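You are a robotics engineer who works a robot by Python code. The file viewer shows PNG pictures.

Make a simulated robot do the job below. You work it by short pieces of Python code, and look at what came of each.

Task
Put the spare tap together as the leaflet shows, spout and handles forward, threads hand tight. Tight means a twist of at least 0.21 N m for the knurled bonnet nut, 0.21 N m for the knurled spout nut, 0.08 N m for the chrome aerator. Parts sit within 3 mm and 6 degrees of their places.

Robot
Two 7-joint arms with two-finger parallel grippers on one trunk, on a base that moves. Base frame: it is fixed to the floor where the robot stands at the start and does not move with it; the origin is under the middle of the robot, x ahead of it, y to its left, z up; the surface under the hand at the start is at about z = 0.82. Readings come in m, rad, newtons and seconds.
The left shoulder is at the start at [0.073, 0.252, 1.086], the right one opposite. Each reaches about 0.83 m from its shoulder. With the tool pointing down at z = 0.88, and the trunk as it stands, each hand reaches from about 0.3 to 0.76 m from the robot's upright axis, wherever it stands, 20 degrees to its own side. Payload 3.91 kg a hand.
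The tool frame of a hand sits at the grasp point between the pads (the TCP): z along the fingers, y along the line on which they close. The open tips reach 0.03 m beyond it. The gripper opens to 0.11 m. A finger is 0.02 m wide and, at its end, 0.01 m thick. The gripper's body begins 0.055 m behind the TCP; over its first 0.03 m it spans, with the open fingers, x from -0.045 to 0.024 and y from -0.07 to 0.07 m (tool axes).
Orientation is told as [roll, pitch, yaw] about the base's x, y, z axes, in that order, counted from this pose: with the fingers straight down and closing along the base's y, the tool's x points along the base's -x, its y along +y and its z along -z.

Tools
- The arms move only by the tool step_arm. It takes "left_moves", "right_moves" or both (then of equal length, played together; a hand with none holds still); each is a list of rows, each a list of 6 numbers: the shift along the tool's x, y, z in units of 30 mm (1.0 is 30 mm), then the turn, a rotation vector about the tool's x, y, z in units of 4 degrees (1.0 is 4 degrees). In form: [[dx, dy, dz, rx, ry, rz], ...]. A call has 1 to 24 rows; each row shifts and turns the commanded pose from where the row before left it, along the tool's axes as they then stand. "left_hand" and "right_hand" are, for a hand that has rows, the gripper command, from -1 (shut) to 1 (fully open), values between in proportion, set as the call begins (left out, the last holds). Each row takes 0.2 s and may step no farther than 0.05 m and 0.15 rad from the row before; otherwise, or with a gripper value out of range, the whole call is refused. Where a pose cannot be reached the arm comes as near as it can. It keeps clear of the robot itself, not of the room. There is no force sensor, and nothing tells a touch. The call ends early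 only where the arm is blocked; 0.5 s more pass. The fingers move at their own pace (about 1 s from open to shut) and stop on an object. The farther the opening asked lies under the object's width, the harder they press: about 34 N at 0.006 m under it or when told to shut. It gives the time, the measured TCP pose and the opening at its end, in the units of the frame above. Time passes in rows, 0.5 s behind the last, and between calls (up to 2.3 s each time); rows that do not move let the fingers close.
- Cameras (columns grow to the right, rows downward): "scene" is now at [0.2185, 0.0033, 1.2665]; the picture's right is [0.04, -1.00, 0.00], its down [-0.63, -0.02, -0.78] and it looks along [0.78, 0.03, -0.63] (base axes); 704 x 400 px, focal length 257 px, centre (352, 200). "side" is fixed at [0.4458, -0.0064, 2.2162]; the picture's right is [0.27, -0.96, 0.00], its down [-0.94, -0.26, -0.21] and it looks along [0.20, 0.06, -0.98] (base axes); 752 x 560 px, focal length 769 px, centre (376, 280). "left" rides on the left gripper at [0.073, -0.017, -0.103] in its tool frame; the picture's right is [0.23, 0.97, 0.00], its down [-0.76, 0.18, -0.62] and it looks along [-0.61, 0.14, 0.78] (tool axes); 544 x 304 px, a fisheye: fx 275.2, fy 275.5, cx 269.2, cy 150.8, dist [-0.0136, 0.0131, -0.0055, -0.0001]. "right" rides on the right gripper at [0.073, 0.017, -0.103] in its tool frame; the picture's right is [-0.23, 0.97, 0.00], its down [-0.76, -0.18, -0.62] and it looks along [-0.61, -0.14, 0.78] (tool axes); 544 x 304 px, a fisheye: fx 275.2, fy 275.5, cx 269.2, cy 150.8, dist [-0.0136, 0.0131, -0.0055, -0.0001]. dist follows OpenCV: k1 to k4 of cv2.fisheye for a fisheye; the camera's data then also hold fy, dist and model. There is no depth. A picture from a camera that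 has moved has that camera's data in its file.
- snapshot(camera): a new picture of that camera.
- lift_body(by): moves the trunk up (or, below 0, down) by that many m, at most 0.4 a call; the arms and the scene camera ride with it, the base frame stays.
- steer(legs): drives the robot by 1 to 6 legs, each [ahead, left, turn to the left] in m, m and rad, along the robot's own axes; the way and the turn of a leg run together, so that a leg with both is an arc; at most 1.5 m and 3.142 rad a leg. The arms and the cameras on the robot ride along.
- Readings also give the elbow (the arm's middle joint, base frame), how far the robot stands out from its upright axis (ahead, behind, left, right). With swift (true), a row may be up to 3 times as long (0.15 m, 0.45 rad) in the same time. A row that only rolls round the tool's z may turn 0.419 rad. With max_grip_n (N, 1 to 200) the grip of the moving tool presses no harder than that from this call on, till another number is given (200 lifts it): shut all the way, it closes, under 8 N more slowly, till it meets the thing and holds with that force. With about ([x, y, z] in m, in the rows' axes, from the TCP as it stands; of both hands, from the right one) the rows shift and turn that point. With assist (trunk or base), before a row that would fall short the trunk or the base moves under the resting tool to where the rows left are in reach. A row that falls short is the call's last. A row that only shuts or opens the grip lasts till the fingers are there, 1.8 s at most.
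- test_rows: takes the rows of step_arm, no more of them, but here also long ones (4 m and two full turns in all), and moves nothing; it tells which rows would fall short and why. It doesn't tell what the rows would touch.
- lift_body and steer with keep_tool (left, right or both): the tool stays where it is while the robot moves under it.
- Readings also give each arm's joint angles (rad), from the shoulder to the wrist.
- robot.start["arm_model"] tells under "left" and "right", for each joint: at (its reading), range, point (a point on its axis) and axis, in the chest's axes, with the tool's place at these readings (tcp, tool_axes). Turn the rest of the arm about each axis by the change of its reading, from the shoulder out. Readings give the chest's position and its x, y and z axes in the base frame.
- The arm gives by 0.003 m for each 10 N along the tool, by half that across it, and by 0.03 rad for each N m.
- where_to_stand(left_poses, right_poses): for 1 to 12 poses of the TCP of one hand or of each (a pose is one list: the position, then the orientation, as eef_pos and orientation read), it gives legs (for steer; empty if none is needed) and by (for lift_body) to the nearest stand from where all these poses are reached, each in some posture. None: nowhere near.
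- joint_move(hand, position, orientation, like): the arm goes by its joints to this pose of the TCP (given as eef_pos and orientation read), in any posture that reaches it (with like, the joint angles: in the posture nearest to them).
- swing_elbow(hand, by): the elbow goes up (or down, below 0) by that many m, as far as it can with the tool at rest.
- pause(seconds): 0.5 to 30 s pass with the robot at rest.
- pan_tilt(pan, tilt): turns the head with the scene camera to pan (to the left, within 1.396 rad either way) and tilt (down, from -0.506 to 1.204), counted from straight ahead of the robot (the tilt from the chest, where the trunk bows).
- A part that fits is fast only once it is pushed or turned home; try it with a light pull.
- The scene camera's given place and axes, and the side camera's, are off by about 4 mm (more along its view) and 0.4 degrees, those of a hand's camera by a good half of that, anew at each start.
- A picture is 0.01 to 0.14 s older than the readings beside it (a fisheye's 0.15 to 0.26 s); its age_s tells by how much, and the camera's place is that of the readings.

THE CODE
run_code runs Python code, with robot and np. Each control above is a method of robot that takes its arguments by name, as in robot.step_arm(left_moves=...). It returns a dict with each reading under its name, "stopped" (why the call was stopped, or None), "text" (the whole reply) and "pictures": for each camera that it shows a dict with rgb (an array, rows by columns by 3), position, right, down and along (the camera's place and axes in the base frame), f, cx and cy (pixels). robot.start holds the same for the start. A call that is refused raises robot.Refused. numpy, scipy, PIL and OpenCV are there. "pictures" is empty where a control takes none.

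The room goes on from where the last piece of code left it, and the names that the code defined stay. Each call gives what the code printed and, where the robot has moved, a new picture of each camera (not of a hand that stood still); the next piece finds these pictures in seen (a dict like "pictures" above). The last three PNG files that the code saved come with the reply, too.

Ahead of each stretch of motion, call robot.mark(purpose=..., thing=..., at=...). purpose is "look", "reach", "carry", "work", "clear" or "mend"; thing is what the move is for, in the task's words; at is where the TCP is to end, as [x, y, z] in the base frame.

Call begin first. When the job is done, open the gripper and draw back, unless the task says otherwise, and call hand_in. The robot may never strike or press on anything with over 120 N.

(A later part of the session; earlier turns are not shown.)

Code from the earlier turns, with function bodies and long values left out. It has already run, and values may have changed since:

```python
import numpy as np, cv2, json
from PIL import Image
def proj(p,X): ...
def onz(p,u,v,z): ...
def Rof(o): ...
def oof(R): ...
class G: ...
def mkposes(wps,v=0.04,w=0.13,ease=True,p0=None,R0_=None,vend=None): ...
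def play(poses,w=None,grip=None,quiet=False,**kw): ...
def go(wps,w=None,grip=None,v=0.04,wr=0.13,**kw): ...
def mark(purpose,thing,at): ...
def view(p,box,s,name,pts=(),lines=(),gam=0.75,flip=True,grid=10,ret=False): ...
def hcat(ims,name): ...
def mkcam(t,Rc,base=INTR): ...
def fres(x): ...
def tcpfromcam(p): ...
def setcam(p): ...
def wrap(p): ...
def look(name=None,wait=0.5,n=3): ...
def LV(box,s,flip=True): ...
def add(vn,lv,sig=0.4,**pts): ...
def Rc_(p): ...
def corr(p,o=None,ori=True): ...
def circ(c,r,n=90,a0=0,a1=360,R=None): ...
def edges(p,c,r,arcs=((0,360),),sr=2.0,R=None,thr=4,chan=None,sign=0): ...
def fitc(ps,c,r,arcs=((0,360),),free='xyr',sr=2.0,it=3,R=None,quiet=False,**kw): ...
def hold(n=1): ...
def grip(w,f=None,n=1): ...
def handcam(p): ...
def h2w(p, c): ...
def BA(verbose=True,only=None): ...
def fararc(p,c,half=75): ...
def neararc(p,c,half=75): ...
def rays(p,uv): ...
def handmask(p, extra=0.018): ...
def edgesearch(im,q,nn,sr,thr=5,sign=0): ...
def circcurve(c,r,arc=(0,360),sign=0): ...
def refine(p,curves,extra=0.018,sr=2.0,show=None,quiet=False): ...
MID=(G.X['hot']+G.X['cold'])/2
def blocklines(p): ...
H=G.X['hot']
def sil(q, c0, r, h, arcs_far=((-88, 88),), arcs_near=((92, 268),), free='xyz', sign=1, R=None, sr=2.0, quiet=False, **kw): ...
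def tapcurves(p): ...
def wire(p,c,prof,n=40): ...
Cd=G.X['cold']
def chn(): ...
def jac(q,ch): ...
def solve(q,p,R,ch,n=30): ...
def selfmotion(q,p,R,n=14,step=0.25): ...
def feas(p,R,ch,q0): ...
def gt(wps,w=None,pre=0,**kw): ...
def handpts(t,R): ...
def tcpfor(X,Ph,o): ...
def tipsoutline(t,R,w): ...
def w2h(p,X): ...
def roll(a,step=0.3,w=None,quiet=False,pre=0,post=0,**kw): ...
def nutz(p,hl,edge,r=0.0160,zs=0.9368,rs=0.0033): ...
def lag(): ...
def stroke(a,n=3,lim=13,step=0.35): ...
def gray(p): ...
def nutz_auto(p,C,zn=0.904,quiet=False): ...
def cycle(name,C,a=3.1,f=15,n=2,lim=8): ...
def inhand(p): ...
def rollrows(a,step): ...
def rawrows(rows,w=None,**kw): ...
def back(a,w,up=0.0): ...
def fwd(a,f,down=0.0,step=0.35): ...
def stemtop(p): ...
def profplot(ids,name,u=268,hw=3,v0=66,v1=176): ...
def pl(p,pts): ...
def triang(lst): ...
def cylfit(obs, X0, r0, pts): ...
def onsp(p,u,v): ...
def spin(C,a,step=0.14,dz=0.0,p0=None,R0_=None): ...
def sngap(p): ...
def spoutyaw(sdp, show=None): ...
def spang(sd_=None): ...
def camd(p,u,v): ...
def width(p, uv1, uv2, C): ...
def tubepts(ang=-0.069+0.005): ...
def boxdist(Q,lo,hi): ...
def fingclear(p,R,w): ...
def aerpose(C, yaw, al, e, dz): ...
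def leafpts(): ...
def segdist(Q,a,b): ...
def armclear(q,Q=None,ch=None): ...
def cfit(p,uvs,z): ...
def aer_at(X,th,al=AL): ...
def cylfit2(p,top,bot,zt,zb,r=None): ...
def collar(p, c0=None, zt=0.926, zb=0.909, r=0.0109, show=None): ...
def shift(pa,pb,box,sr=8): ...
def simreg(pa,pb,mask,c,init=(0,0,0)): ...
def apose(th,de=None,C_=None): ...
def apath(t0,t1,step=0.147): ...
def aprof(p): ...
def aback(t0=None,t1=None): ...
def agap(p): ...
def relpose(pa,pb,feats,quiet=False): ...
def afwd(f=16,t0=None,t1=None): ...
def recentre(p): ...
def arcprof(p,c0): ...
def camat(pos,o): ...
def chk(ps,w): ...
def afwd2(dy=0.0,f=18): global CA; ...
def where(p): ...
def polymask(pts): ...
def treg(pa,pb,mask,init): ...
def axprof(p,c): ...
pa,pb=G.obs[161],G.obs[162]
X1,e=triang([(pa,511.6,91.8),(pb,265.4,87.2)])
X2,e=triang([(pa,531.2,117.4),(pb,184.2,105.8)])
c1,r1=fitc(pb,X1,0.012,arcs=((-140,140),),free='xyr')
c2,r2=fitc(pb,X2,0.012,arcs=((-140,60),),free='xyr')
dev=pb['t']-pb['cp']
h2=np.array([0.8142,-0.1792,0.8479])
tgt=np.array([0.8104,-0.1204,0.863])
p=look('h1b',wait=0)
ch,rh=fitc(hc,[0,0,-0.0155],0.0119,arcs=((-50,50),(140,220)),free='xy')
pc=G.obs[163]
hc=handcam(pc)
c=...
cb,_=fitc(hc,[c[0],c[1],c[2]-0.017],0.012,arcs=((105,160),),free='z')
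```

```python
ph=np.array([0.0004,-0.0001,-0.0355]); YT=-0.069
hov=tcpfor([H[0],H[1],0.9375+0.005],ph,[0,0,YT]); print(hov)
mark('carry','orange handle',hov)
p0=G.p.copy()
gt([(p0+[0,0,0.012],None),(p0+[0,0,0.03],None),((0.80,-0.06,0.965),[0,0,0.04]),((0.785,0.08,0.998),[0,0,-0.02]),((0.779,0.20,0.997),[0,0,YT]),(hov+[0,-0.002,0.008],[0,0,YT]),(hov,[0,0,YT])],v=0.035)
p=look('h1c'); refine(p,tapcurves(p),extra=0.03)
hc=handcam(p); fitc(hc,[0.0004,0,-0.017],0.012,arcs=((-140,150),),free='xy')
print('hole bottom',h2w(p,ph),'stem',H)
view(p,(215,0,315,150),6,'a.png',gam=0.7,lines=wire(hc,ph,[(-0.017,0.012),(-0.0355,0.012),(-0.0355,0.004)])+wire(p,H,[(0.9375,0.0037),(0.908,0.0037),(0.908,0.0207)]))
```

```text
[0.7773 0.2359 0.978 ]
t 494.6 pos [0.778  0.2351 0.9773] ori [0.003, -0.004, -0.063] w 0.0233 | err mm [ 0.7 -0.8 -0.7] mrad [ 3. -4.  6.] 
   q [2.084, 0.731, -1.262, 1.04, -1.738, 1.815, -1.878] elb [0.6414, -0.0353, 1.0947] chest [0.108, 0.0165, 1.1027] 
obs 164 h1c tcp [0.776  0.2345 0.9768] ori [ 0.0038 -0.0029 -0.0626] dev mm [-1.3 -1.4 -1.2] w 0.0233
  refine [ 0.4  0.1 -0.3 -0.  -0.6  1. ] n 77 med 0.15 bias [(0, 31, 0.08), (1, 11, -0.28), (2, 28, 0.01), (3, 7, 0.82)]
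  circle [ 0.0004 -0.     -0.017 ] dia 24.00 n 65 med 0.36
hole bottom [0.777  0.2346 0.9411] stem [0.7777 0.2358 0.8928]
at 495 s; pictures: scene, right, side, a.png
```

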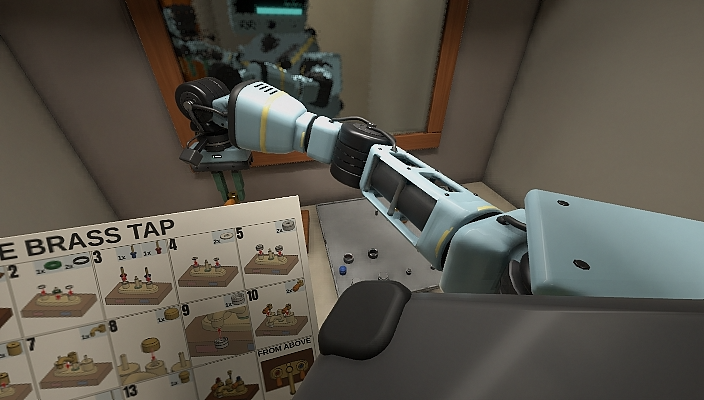

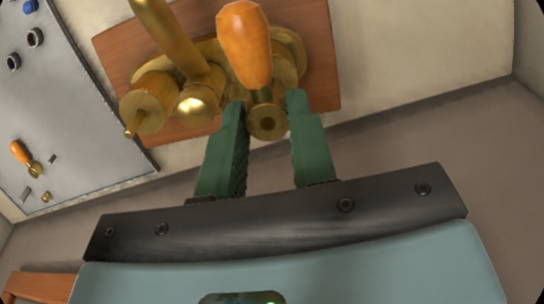

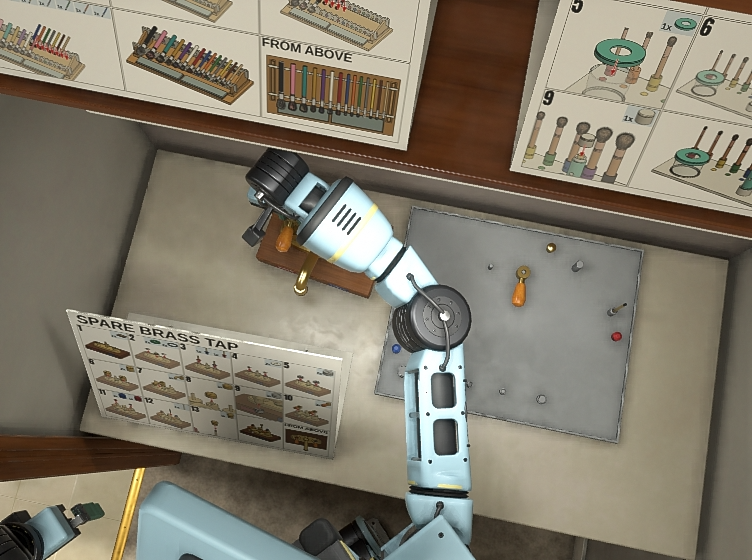

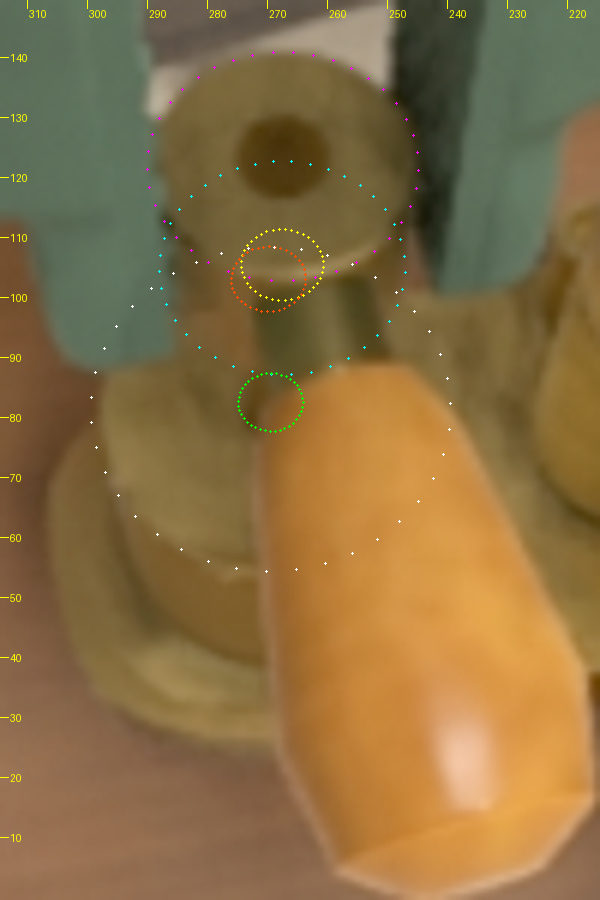

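```python
L=wire(p,Cd,[(0.9375,0.0037),(0.908,0.0037),(0.908,0.0207),(0.872,0.0207)])+wire(p,MID,[(0.925,0.0135),(0.913,0.0148)])
a=view(p,(110,60,230,150),7,None,gam=0.7,lines=L,ret=True)
b=view(p,(255,20,315,100),8,None,gam=0.7,lines=wire(p,H,[(0.908,0.0207),(0.872,0.0207),(0.908,0.0045)],90),ret=True)
hcat([a,b],'a.png')
# heading of the grip in the hand
g=p['rgb'].astype(float); om=(g[...,0]-g[...,2]>95)&(g[...,0]>1.35*g[...,1]*0.98)
pcx=G.obs[163]['rgb'].astype(float); om=(pcx[...,0]-pcx[...,2]>70)&(pcx[...,0]>150); om[:,:200]=False; om[92:]=False; om[:,290:]=False
vv_,uu_=np.nonzero(om); P=np.array([onz(hc,u_,v_,-0.0262) for u_,v_ in zip(uu_,vv_)])
for lo in np.arange(-0.07,-0.02,0.01):
    s_=(P[:,0]>lo)&(P[:,0]<lo+0.004)
    if s_.any(): print(round(lo,3),'y mid',round((P[s_,1].min()+P[s_,1].max())*500,1),'w',round((P[s_,1].max()-P[s_,1].min())*1000,1))
```

```text
-0.06 y mid -0.8 w 22.0
-0.05 y mid -1.0 w 25.3
-0.04 y mid -0.9 w 22.6
-0.03 y mid -0.6 w 19.1
at 495 s; pictures: a.png
```

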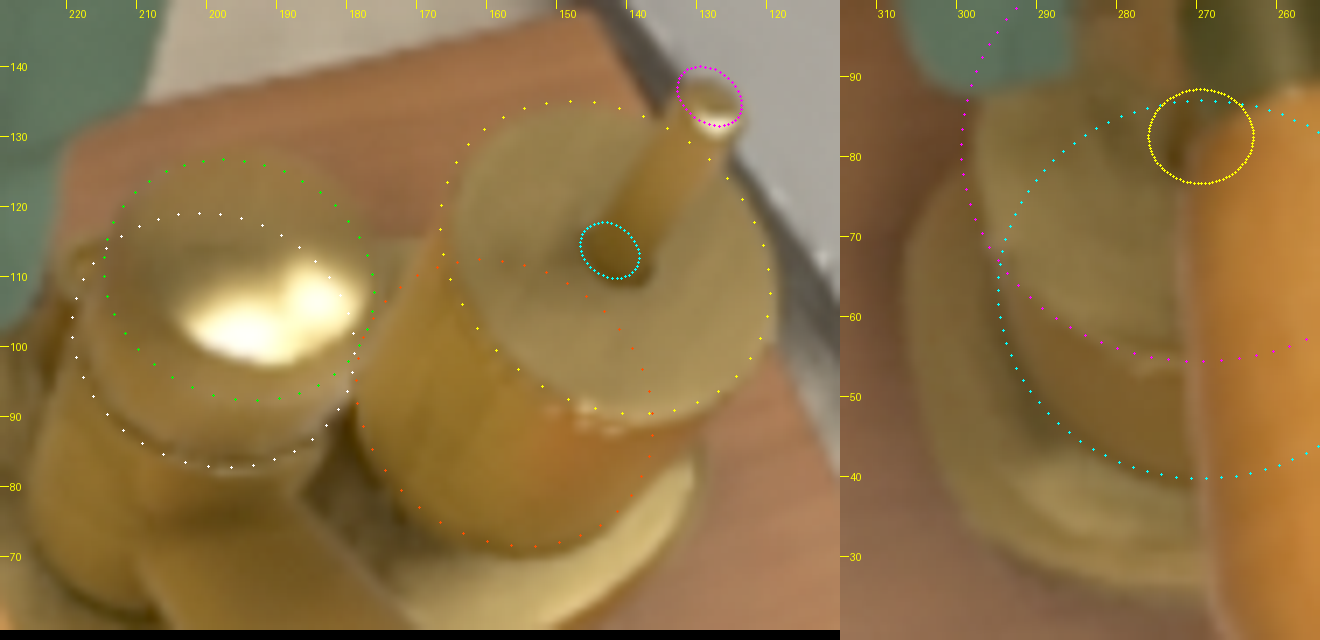

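```python
Ht=np.array([H[0],H[1],0.9375]); Ct=np.array([Cd[0],Cd[1],0.9375])
cand=[]
for i,o in enumerate(G.obs):
    if i<95 or i>133: continue
    a_,b_=proj(o,Ht),proj(o,Ct)
    if all(10<q[0]<534 and 10<q[1]<170 for q in (a_,b_)): cand.append(i); print(i,o['name'],o['t'].round(3),round(oof(o['Rn'])[2],2),a_.round(),b_.round(),'x' in o)
```

```text
105 c2e [0.771 0.133 0.922] -0.6 [468.  16.] [268. 162.] True
109 spd [0.772 0.185 0.971] -0.08 [354.  92.] [188. 127.] True
110 spe [0.772 0.184 0.963] -0.08 [358.  99.] [185. 136.] True
111 spf [0.772 0.186 0.947] -0.08 [367. 114.] [179. 152.] True
115 snc [0.772 0.18  0.963] 0.95 [326. 157.] [197.  59.] True
116 snd [0.77  0.181 0.956] 0.95 [323. 167.] [190.  69.] True
117 sne [0.77  0.181 0.954] 0.95 [324. 169.] [189.  71.] True
123 snj [0.774 0.185 0.949] -0.04 [365. 113.] [177. 145.] True
124 snk [0.774 0.185 0.949] -0.39 [359.  83.] [193. 168.] True
125 snl [0.773 0.184 0.948] -2.57 [171.  93.] [351. 158.] True
126 snm [0.775 0.184 0.947] -2.97 [171. 130.] [364. 132.] True
129 sno [0.773 0.185 0.949] -2.51 [173.  87.] [347. 160.] False
at 495 s; pictures: none, as the robot has not moved
```

```python
ims=[]
for i in (110,123,126,116,164):
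    o=G.obs[i]; row=[]
    for c in (H,Cd):
        u,v=proj(o,[c[0],c[1],0.925])
        row.append(view(o,(u-22,v-22,u+22,v+22),7,None,gam=0.7,ret=True,grid=0,lines=wire(o,c,[(0.9375,0.0037),(0.908,0.0037)],24)))
    im=Image.new('RGB',(row[0].width,2*row[0].height)); im.paste(row[0],(0,0)); im.paste(row[1],(0,row[0].height)); ims.append(im)
hcat(ims,'a.png')
```

```text
at 495 s; pictures: a.png
```

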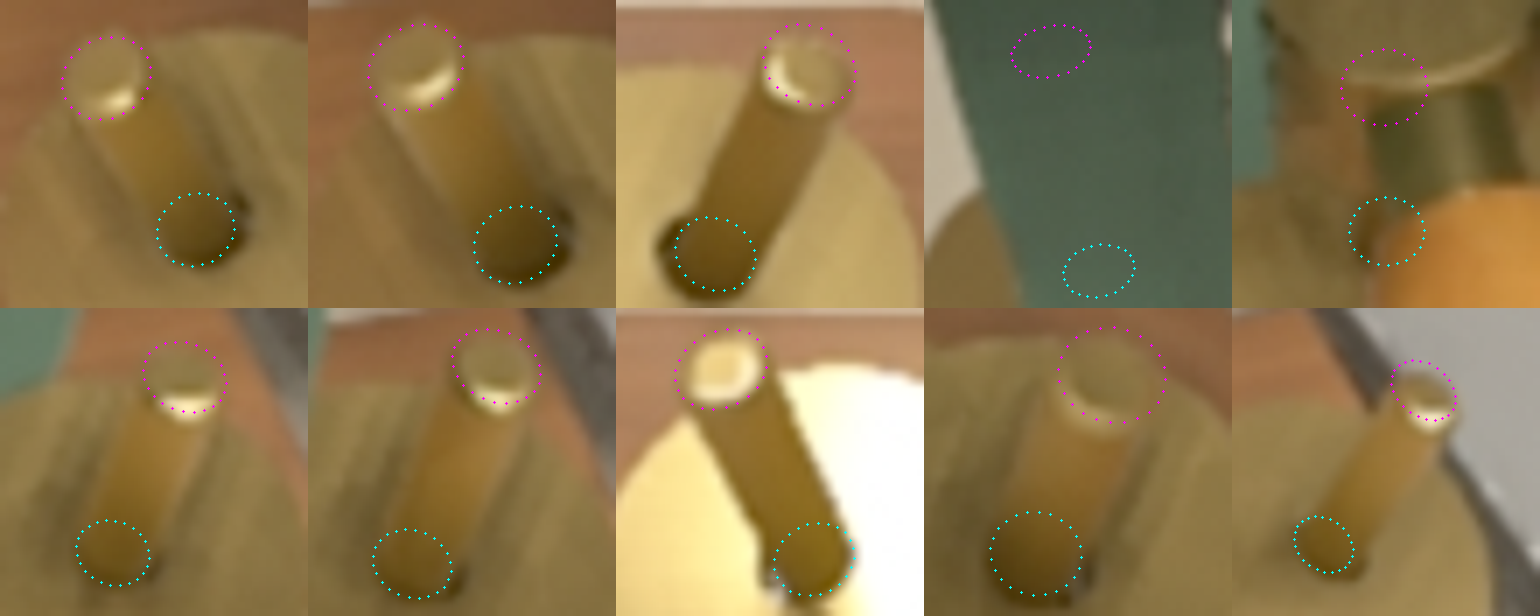

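```python
Rh=Rof([-0.002,0.002,YT-0.02])
p1=G.p+[0.0002,0.0007,-0.0015]; p2=p1+[0,0,-0.0075]
mark('carry','orange handle',p2)
play([(p1,Rh)]+mkposes([(p2,Rh)],v=0.003,p0=p1,R0_=Rh))
p=look('h1d'); refine(p,tapcurves(p),extra=0.03)
hc=handcam(p); fitc(hc,[0.0004,0,-0.017],0.012,arcs=((-140,150),),free='xy')
print('hole bottom',h2w(p,ph))
view(p,(215,0,315,150),6,'a.png',gam=0.7,lines=wire(hc,ph,[(-0.017,0.012),(-0.0355,0.012)])+wire(p,H,[(0.908,0.0037),(0.908,0.0207)]))
```

```text
t 496.5 pos [0.7772 0.2354 0.9686] ori [-0.003, 0.002, -0.088] w 0.0233 | err mm [-0.3 -1.2 -0.4] mrad [-1.  0.  1.] 
   q [2.068, 0.726, -1.264, 1.03, -1.74, 1.805, -1.859] elb [0.641, -0.0309, 1.0938] chest [0.108, 0.0167, 1.1027] 
obs 165 h1d tcp [0.7764 0.2373 0.9679] ori [-0.0021  0.003  -0.0868] dev mm [-1.1  0.7 -1.1] w 0.0233
  refine [ 0.  -1.  -0.9 -0.9 -0.4  0.8] n 77 med 0.22 bias [(0, 32, 0.19), (1, 10, -0.63), (2, 26, 0.09), (3, 9, 0.57)]
  circle [ 0.0006  0.0001 -0.017 ] dia 24.00 n 61 med 0.29
hole bottom [0.7767 0.2361 0.9315]
at 497 s; pictures: scene, right, side, a.png
```

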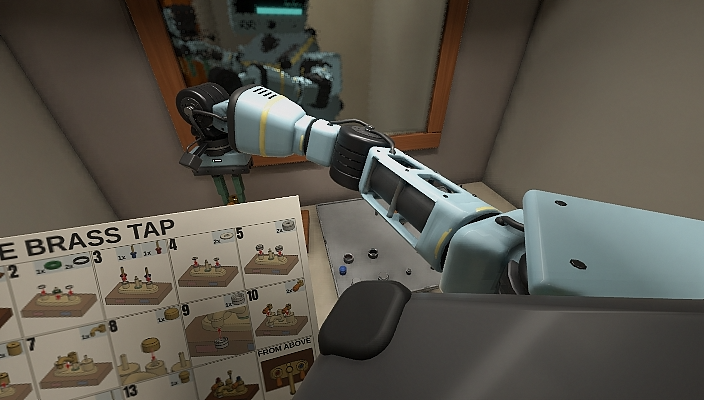

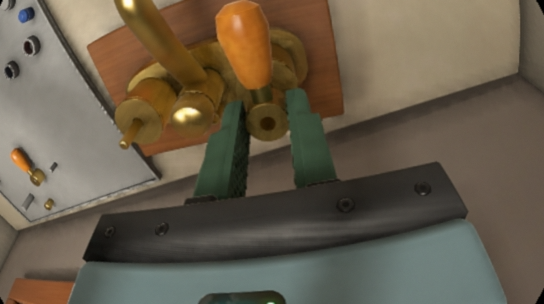

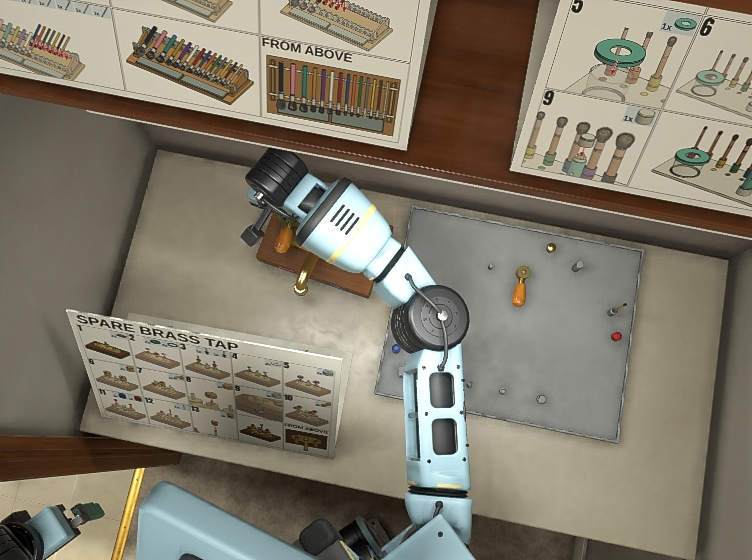

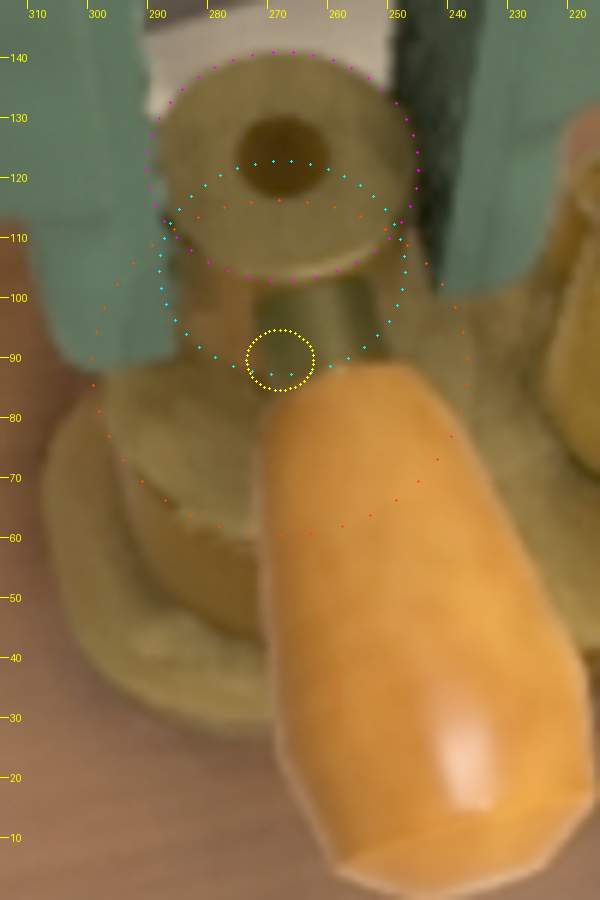

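```python
def errz(): return (G.r['right_eef_pos'][2]-G.p[2])*1000
mark('carry','orange handle',G.p+[0,0,-0.025])
go([(G.p+[0.0003,-0.0004,-0.015],None)],v=0.006)
if errz()<2.0:
    go([(G.p+[0,0,-0.011],None)],v=0.004)
p=look('h1e'); refine(p,tapcurves(p),extra=0.03)
hc=handcam(p); fitc(hc,[0.0004,0,-0.017],0.012,arcs=((-140,150),),free='xy')
print('hole bottom',h2w(p,ph))
view(p,(215,0,315,150),6,'a.png',gam=0.7,lines=wire(hc,ph,[(-0.017,0.012),(-0.0355,0.012)])+wire(p,H,[(0.9375,0.0037),(0.908,0.0207)]))
```

```text
t 498.2 pos [0.7778 0.235  0.9551] ori [-0.001, 0.004, -0.088] w 0.0233 | err mm [-0.  -1.2  1.1] mrad [1. 2. 1.] 
   q [2.044, 0.731, -1.265, 1.033, -1.74, 1.782, -1.861] elb [0.6416, -0.0354, 1.0869] chest [0.1076, 0.0167, 1.1027] 
t 499.4 pos [0.7779 0.2345 0.9468] ori [-0.001, 0.002, -0.088] w 0.0233 | err mm [ 0.1 -1.7  3.8] mrad [ 1. -0.  1.] 
   q [2.028, 0.735, -1.267, 1.044, -1.745, 1.763, -1.855] elb [0.6414, -0.0369, 1.0818] chest [0.1077, 0.0166, 1.1027] 
obs 166 h1e tcp [0.7774 0.2354 0.9455] ori [ 0.0007  0.0026 -0.0883] dev mm [-0.5 -0.8  2.5] w 0.0233
  refine [ 0.3 -0.1 -0.8  0.8 -0.2  0.4] n 68 med 0.13 bias [(0, 32, 0.05), (1, 10, 0.0), (2, 22, 0.11), (3, 4, -1.01)]
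  circle [ 0.0006  0.0002 -0.017 ] dia 24.00 n 49 med 0.24
hole bottom [0.7779 0.2352 0.9092]
at 500 s; pictures: scene, right, side, a.png
```

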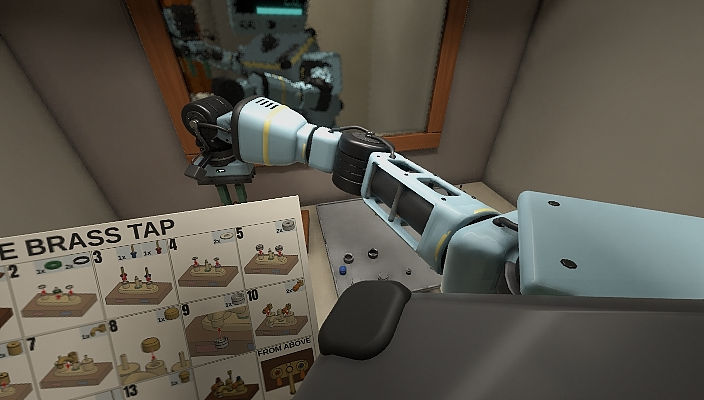

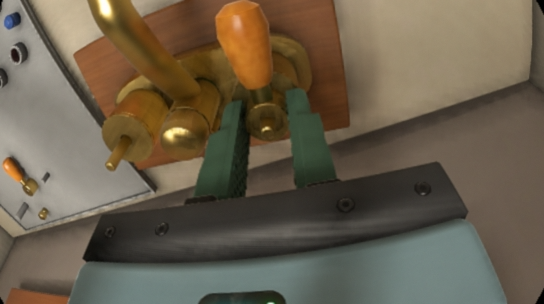

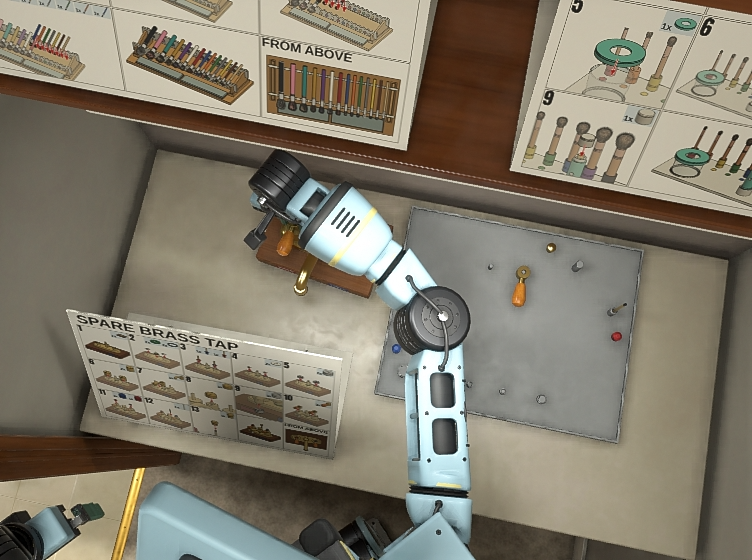

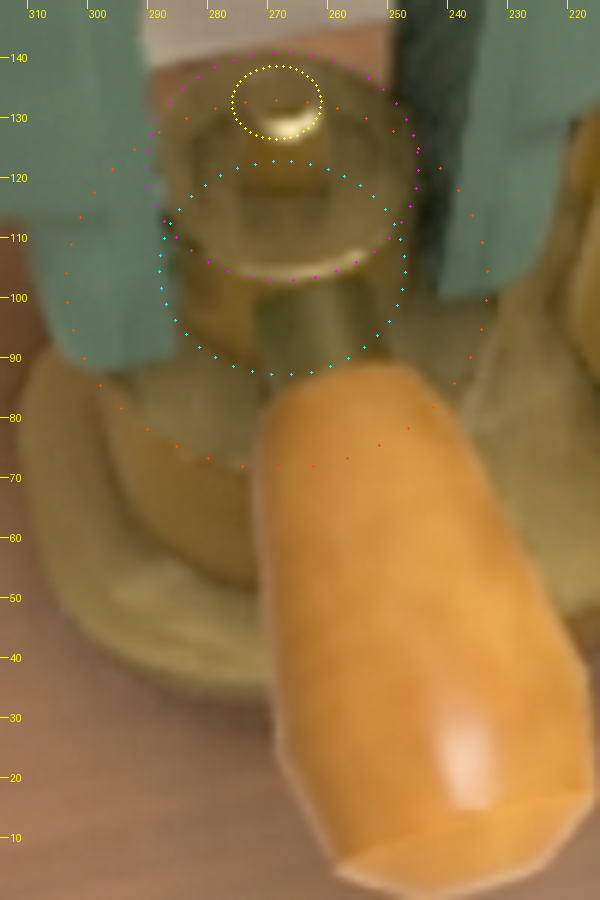

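```python
z0=G.p[2]
mark('work','orange handle',G.p+[0,0,-0.002])
play([(G.p+[0,0,-0.002],G.R)])
play([(G.p+[0,0,0.004],G.R),(G.p+[0,0,0.008],G.R)])
p=look('h1f',wait=0); refine(p,tapcurves(p),extra=0.03)
print('hole bottom',h2w(p,ph))
hcat([view(G.obs[i],(235,60,305,150),7,None,gam=0.7,ret=True) for i in (-2,-1)],'a.png')
```

```text
t 500.4 pos [0.7779 0.2345 0.9467] ori [0.003, 0.002, -0.088] w 0.0233 | err mm [ 0.1 -1.7  5.7] mrad [ 5. -0.  1.] 
   q [2.026, 0.735, -1.267, 1.044, -1.745, 1.761, -1.855] elb [0.6412, -0.0364, 1.0815] chest [0.1081, 0.0173, 1.1022] 
t 501.2 pos [0.7775 0.2359 0.9486] ori [-0.003, 0.003, -0.086] w 0.0233 | err mm [-0.3 -0.3 -0.4] mrad [-1.  1.  3.] 
   q [2.033, 0.735, -1.267, 1.042, -1.744, 1.77, -1.855] elb [0.6431, -0.0343, 1.0853] chest [0.1086, 0.0176, 1.102] 
obs 167 h1f tcp [0.7774 0.2362 0.9478] ori [-0.0013  0.0033 -0.0879] dev mm [-0.5 -0.1 -1.2] w 0.0233
  refine [ 0.2 -0.9 -2.5  1.8 -0.6 -0.4] n 72 med 0.23 bias [(0, 32, 0.18), (1, 10, 0.08), (2, 26, 0.32), (3, 4, -0.98)]
hole bottom [0.7779 0.2352 0.9098]
at 501 s; pictures: scene, side, a.png
```

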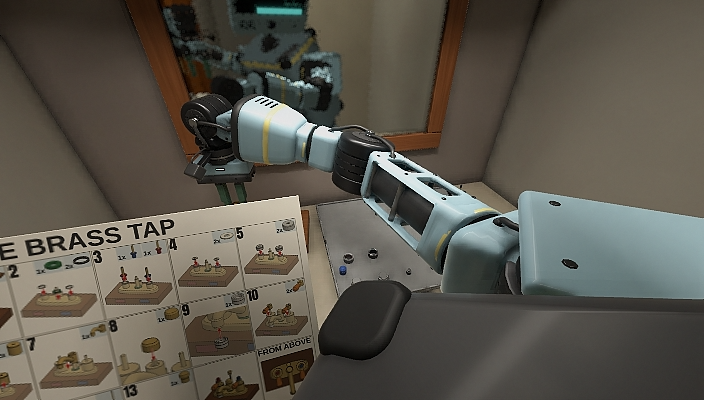

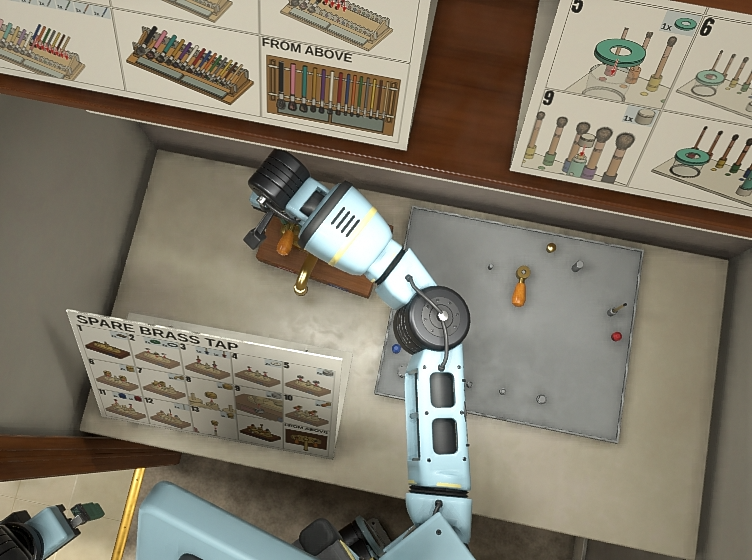

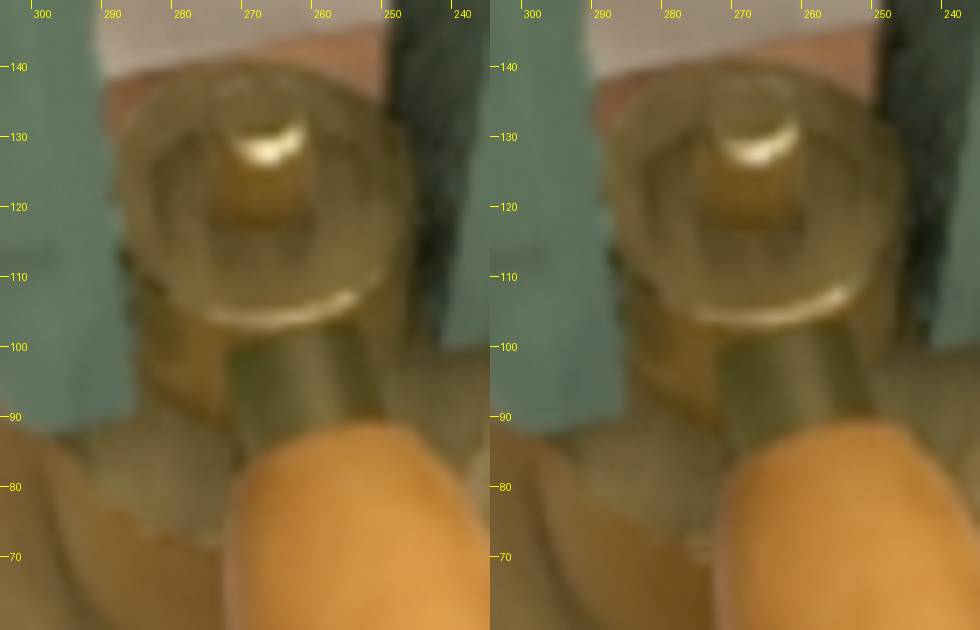

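```python
p=look('h1g'); refine(p,tapcurves(p),extra=0.03)
print('hole bottom',h2w(p,ph), errz())
print(shift(G.obs[166],p,(260,122,274,134),sr=4), shift(G.obs[166],p,(100,100,150,170),sr=4))
hcat([view(G.obs[i],(235,60,305,150),7,None,gam=0.7,ret=True) for i in (-3,-1)],'a.png')
```

```text
obs 168 h1g tcp [0.7774 0.2363 0.9478] ori [-0.0012  0.0033 -0.0877] dev mm [-0.5  0.  -1.2] w 0.0233
  refine [ 0.4 -0.8 -0.6 -0.1 -0.2  0.6] n 70 med 0.11 bias [(0, 32, 0.03), (1, 10, 0.01), (2, 23, 0.11), (3, 5, -1.02)]
hole bottom [0.7781 0.2353 0.9116] -0.300000000000078
(0.0, -2.75, 0.97) (1.25, -2.5, 0.96)
at 502 s; pictures: scene, side, a.png
```

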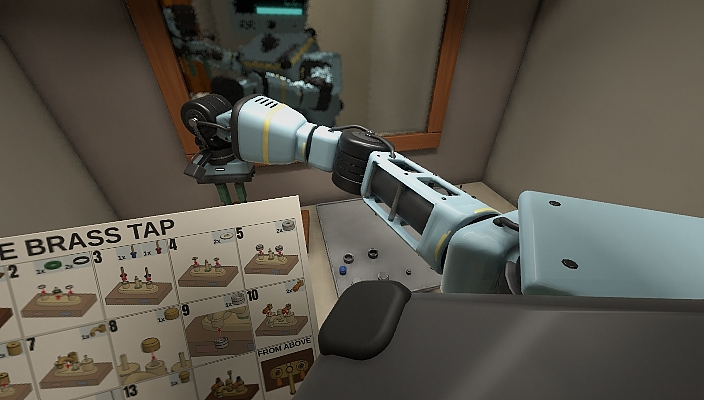

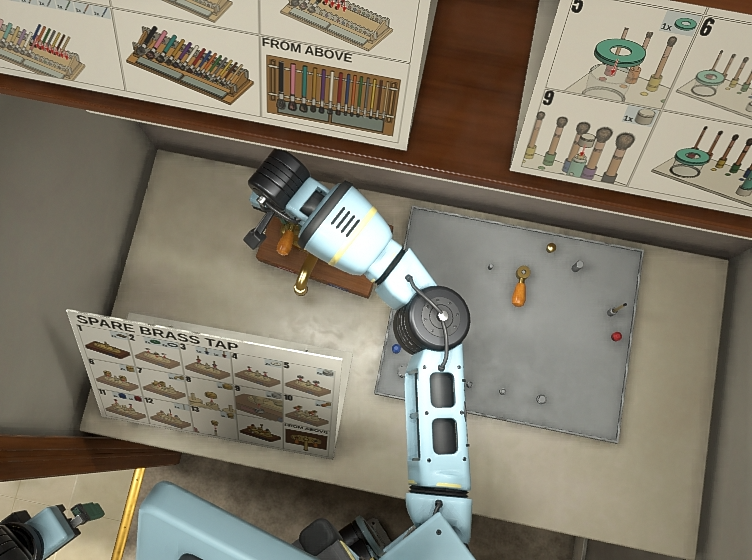

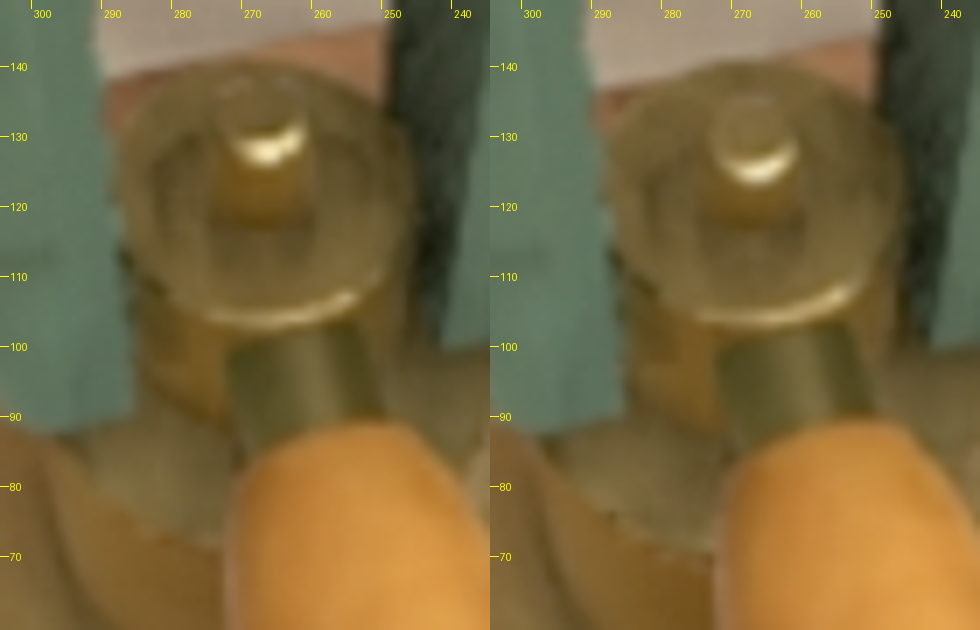

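```python
mark('carry','orange handle',G.p+[0,0,-0.0045])
play([(G.p+[0,0,-0.0045],G.R)],quiet=True)
p0=G.p.copy()
mark('clear','orange handle',p0+[0,0,0.045])
play(hold(1)+mkposes([(p0+[0,0,0.04],None)],v=0.03,ease=False),w=0.034,quiet=True)
tgt=np.array([h2[0]+0.0005,h2[1]-0.0008,0.895])
mark('reach','orange handle',tgt)
gt([((0.779,0.20,1.0),[0,0,-0.06]),((0.79,0.06,0.99),[0,0,0.0]),((0.81,-0.14,0.93),[0,0,0.06]),(tgt,[0,0,0.07])],w=0.04)
p=look('h2a')
c2,_=fitc(p,[h2[0],h2[1],0.8455],0.012,arcs=((-140,150),),free='xy')
u,v=proj(p,c2); view(p,(u-50,0,u+50,v+35),6,'a.png',lines=wire(p,c2,[(c2[2],0.012),(0.827,0.012)]))
s=robot.snapshot(camera='side')['pictures']['side']
Image.fromarray(s['rgb'][195:305,250:400]).resize((1200,880),Image.BICUBIC).save('b.png')
```

```text
t 506.4 pos [ 0.814  -0.1809  0.8942] ori [0.001, 0.003, 0.074] w 0.0405 | err mm [-0.7 -0.9 -0.8] mrad [1. 3. 4.] 
   q [1.937, 1.777, -1.436, 1.55, -1.532, 1.536, -2.525] elb [0.5592, -0.355, 1.0968] chest [0.1106, 0.0193, 1.094] 
obs 169 h2a tcp [ 0.8155 -0.1809  0.8942] ori [0.0023 0.0007 0.0719] dev mm [ 0.8 -0.9 -0.8] w 0.0405
  circle [ 0.817  -0.1801  0.8455] dia 24.00 n 50 med 0.29
at 507 s; pictures: scene, right, side, a.png, b.png
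```

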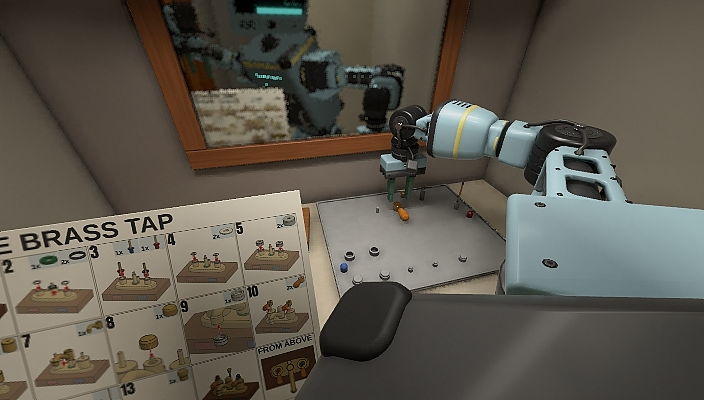

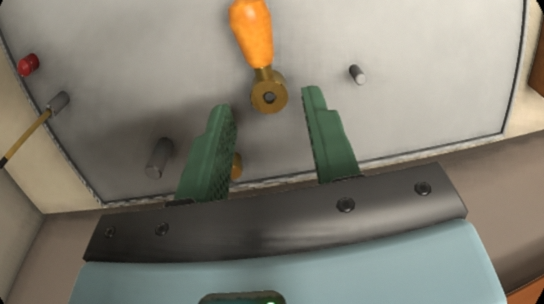

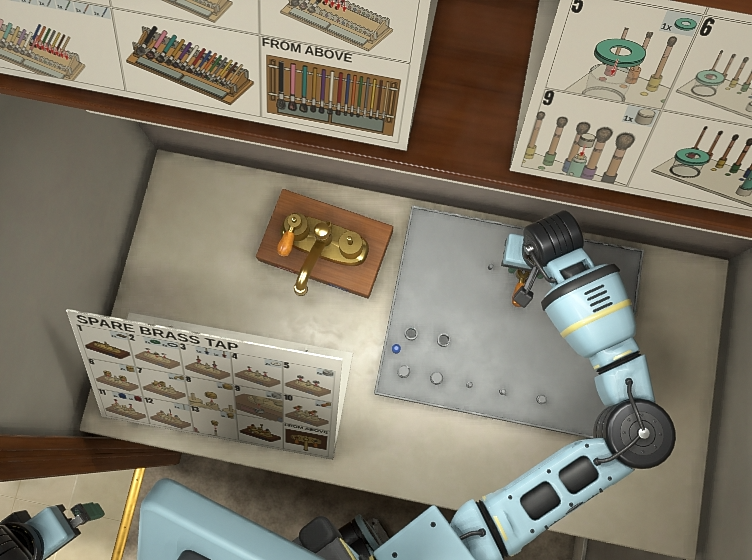

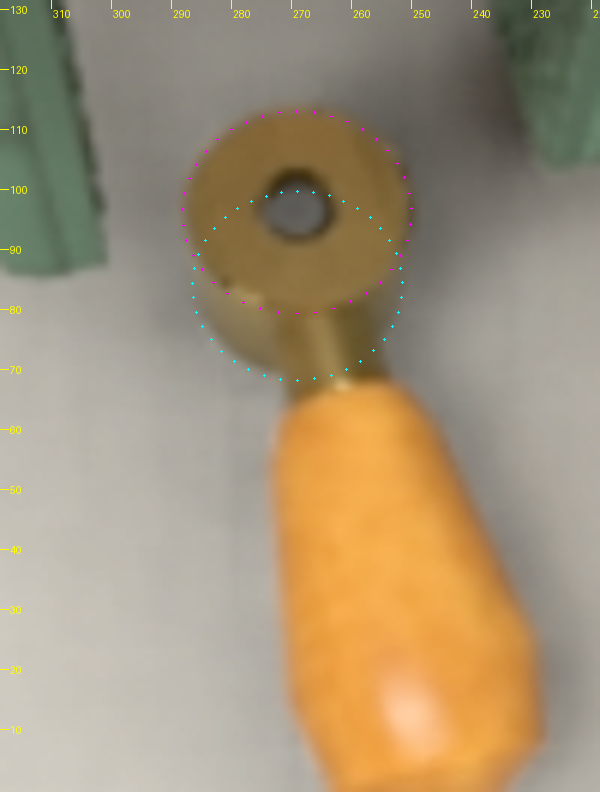

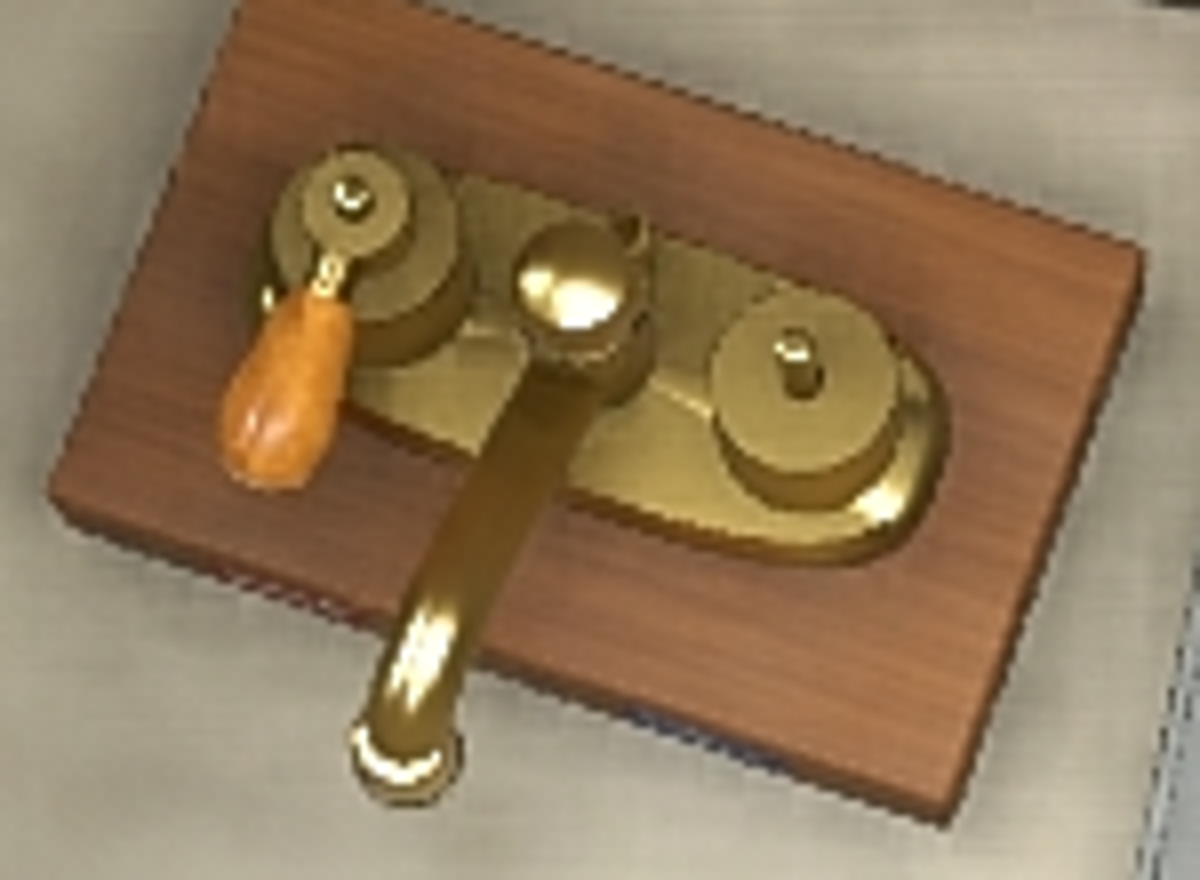

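```python
dev=p['t']-p['cp']
tgt=np.array([c2[0]-0.0004,c2[1],0.862])-dev*0.8
mark('reach','orange handle',tgt)
go([(tgt,[0,0,0.07])],v=0.02,quiet=True)
grip(0.0,22)
pc=look('h2b',wait=0); hc=handcam(pc)
c,r=fitc(hc,[0,0,-0.017],0.012,arcs=((-140,150),),free='xyz')
cz,_=fitc(hc,[0,0,-0.017],0.012,arcs=((-140,150),),free='xy')
cb,_=fitc(hc,[cz[0],cz[1],-0.035],0.012,arcs=((105,160),),free='z')
print('vs first handle',shift(G.obs[163],pc,(250,100,285,143),sr=6),shift(G.obs[163],pc,(215,4,275,60),sr=6))
hcat([view(G.obs[i],(215,0,315,150),6,None,ret=True) for i in (163,-1)],'a.png')
```

```text
t 509.2 pos [ 0.8178 -0.1803  0.8618] ori [0.001, 0.0, 0.073] w 0.0232 | err mm [ 1.8 -0.9 -0.8] mrad [1. 0. 3.] 
   q [1.888, 1.765, -1.496, 1.536, -1.52, 1.431, -2.529] elb [0.5633, -0.3517, 1.0947] chest [0.1105, 0.0193, 1.094] 
obs 170 h2b tcp [ 0.817 -0.182  0.861] ori [0.0026 0.003  0.0703] dev mm [ 1.  -2.6 -1.6] w 0.0232
  circle [ 0.0034 -0.001  -0.0205] dia 24.00 n 68 med 0.29
  circle [ 0.0008 -0.0005 -0.017 ] dia 24.00 n 69 med 0.41
  circle [ 0.0008 -0.0005 -0.036 ] dia 24.00 n 12 med 0.06
vs first handle (0.25, 0.5, 0.74) (1.25, -1.5, 0.95)
at 509 s; pictures: scene, right, side, a.png
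```

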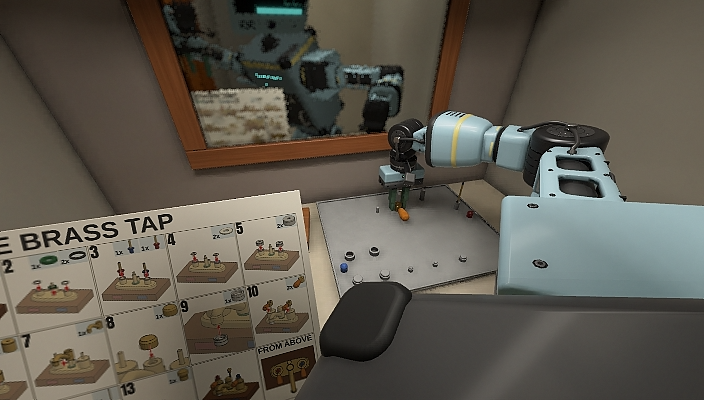

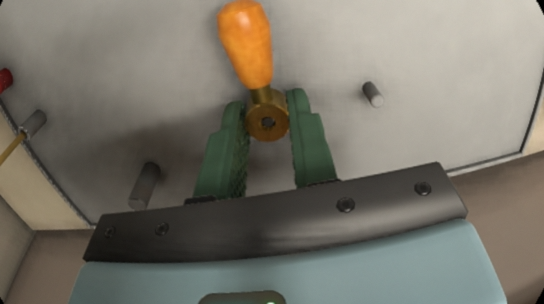

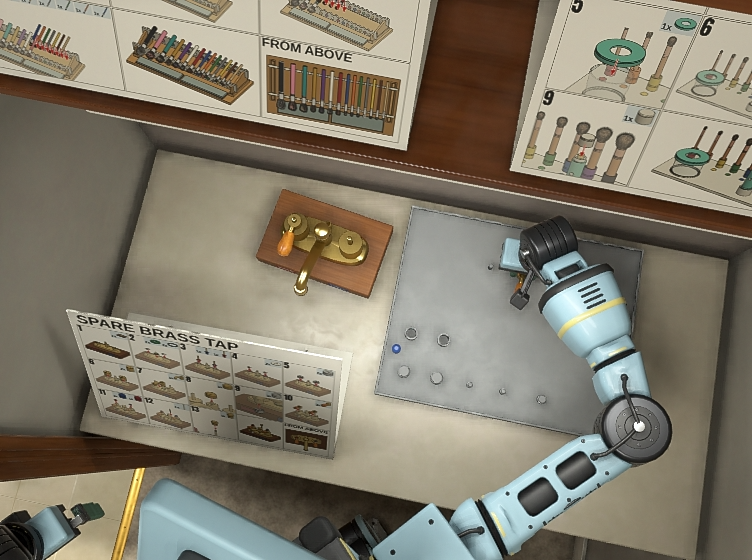

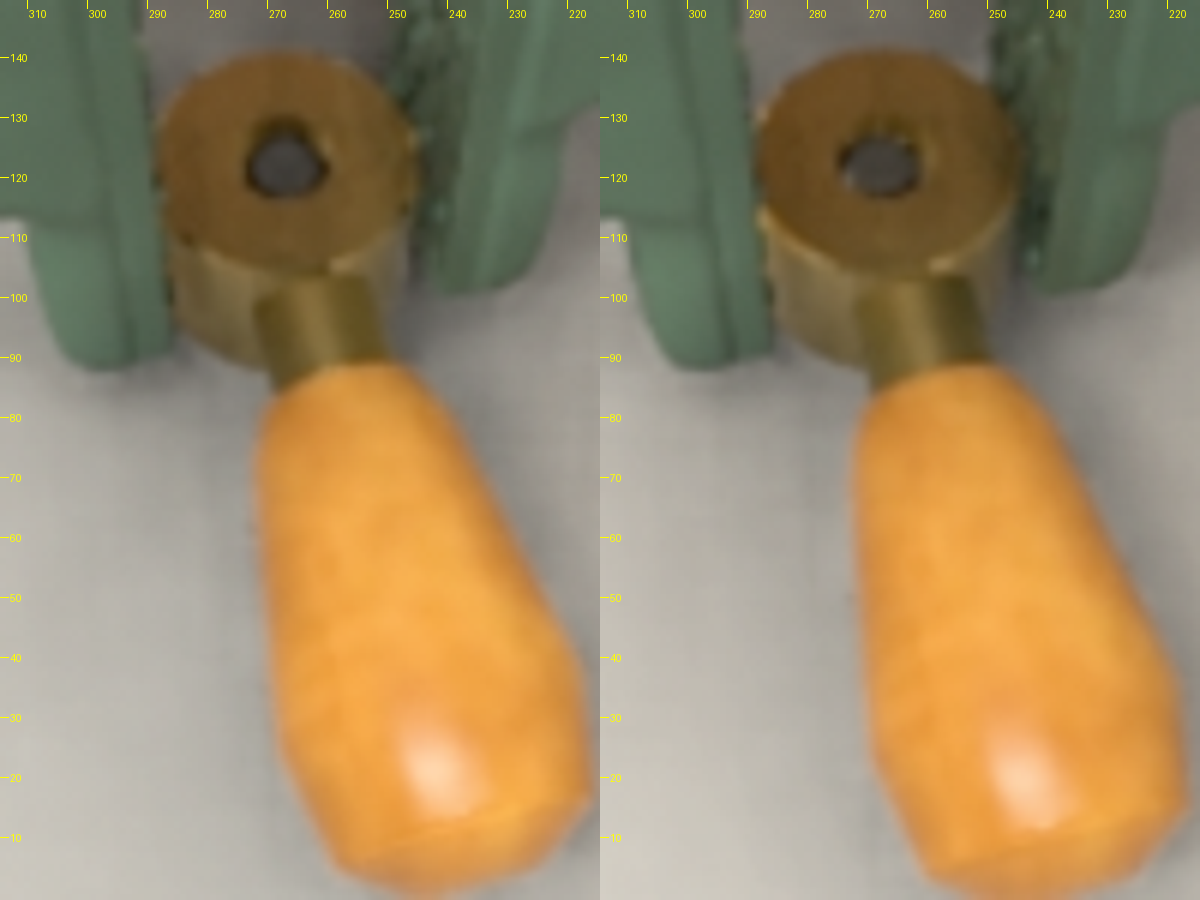

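```python
ph=np.array([-0.0002,-0.0001,-0.0343]); o2=[0,0,YT-0.01]
hov=tcpfor([Cd[0],Cd[1],0.9375+0.005],ph,o2); print(hov)
mark('carry','orange handle',hov)
p0=G.p.copy()
gt([(p0+[0,0,0.012],None),(p0+[0,0,0.03],None),((0.80,-0.10,0.955),[0,0,0.04]),((0.776,0.07,0.992),[0,0,-0.04]),(hov+[0,-0.004,0.009],o2),(hov,o2)],v=0.035)
p=look('h2c'); refine(p,tapcurves(p),extra=0.03)
hc=handcam(p); fitc(hc,[0.0,0,-0.0157],0.012,arcs=((-140,150),),free='xy')
print('hole bottom',h2w(p,ph),'stem',Cd)
a=view(p,(215,0,315,150),6,None,gam=0.7,lines=wire(hc,ph,[(-0.0157,0.012),(ph[2],0.012),(ph[2],0.004)])+wire(p,Cd,[(0.9375,0.0037),(0.908,0.0037),(0.908,0.0207),(0.872,0.0207)]),ret=True)
b=view(p,(310,10,440,130),7,None,gam=0.7,lines=wire(p,H,[(0.9375,0.0037),(0.9275,0.012),(0.908,0.0207)])+wire(p,MID,[(0.925,0.0135),(0.913,0.0148)]),ret=True)
hcat([a,b],'a.png')
```

```text
[0.7708 0.1338 0.9768]
t 512.5 pos [0.7698 0.1326 0.9776] ori [0.001, 0.002, -0.081] w 0.0232 | err mm [-1.  -1.2  0.8] mrad [ 1.  2. -2.] 
   q [2.004, 1.051, -1.187, 1.421, -1.665, 1.857, -1.799] elb [0.6508, -0.139, 1.0809] chest [0.1081, 0.0177, 1.0991] 
obs 171 h2c tcp [0.7702 0.133  0.9766] ori [-0.0012  0.0008 -0.0818] dev mm [-0.6 -0.8 -0.2] w 0.0232
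  refine [ 0.2  0.8 -1.1 -0.5  0.3 -0.1] n 84 med 0.14 bias [(0, 25, 0.12), (1, 20, 0.02), (2, 27, 0.05), (3, 12, -0.46)]
  circle [-0.0001 -0.0001 -0.0157] dia 24.00 n 65 med 0.20
hole bottom [0.7702 0.1336 0.9412] stem [0.7706 0.1337 0.8927]
at 513 s; pictures: scene, right, side, a.png
```

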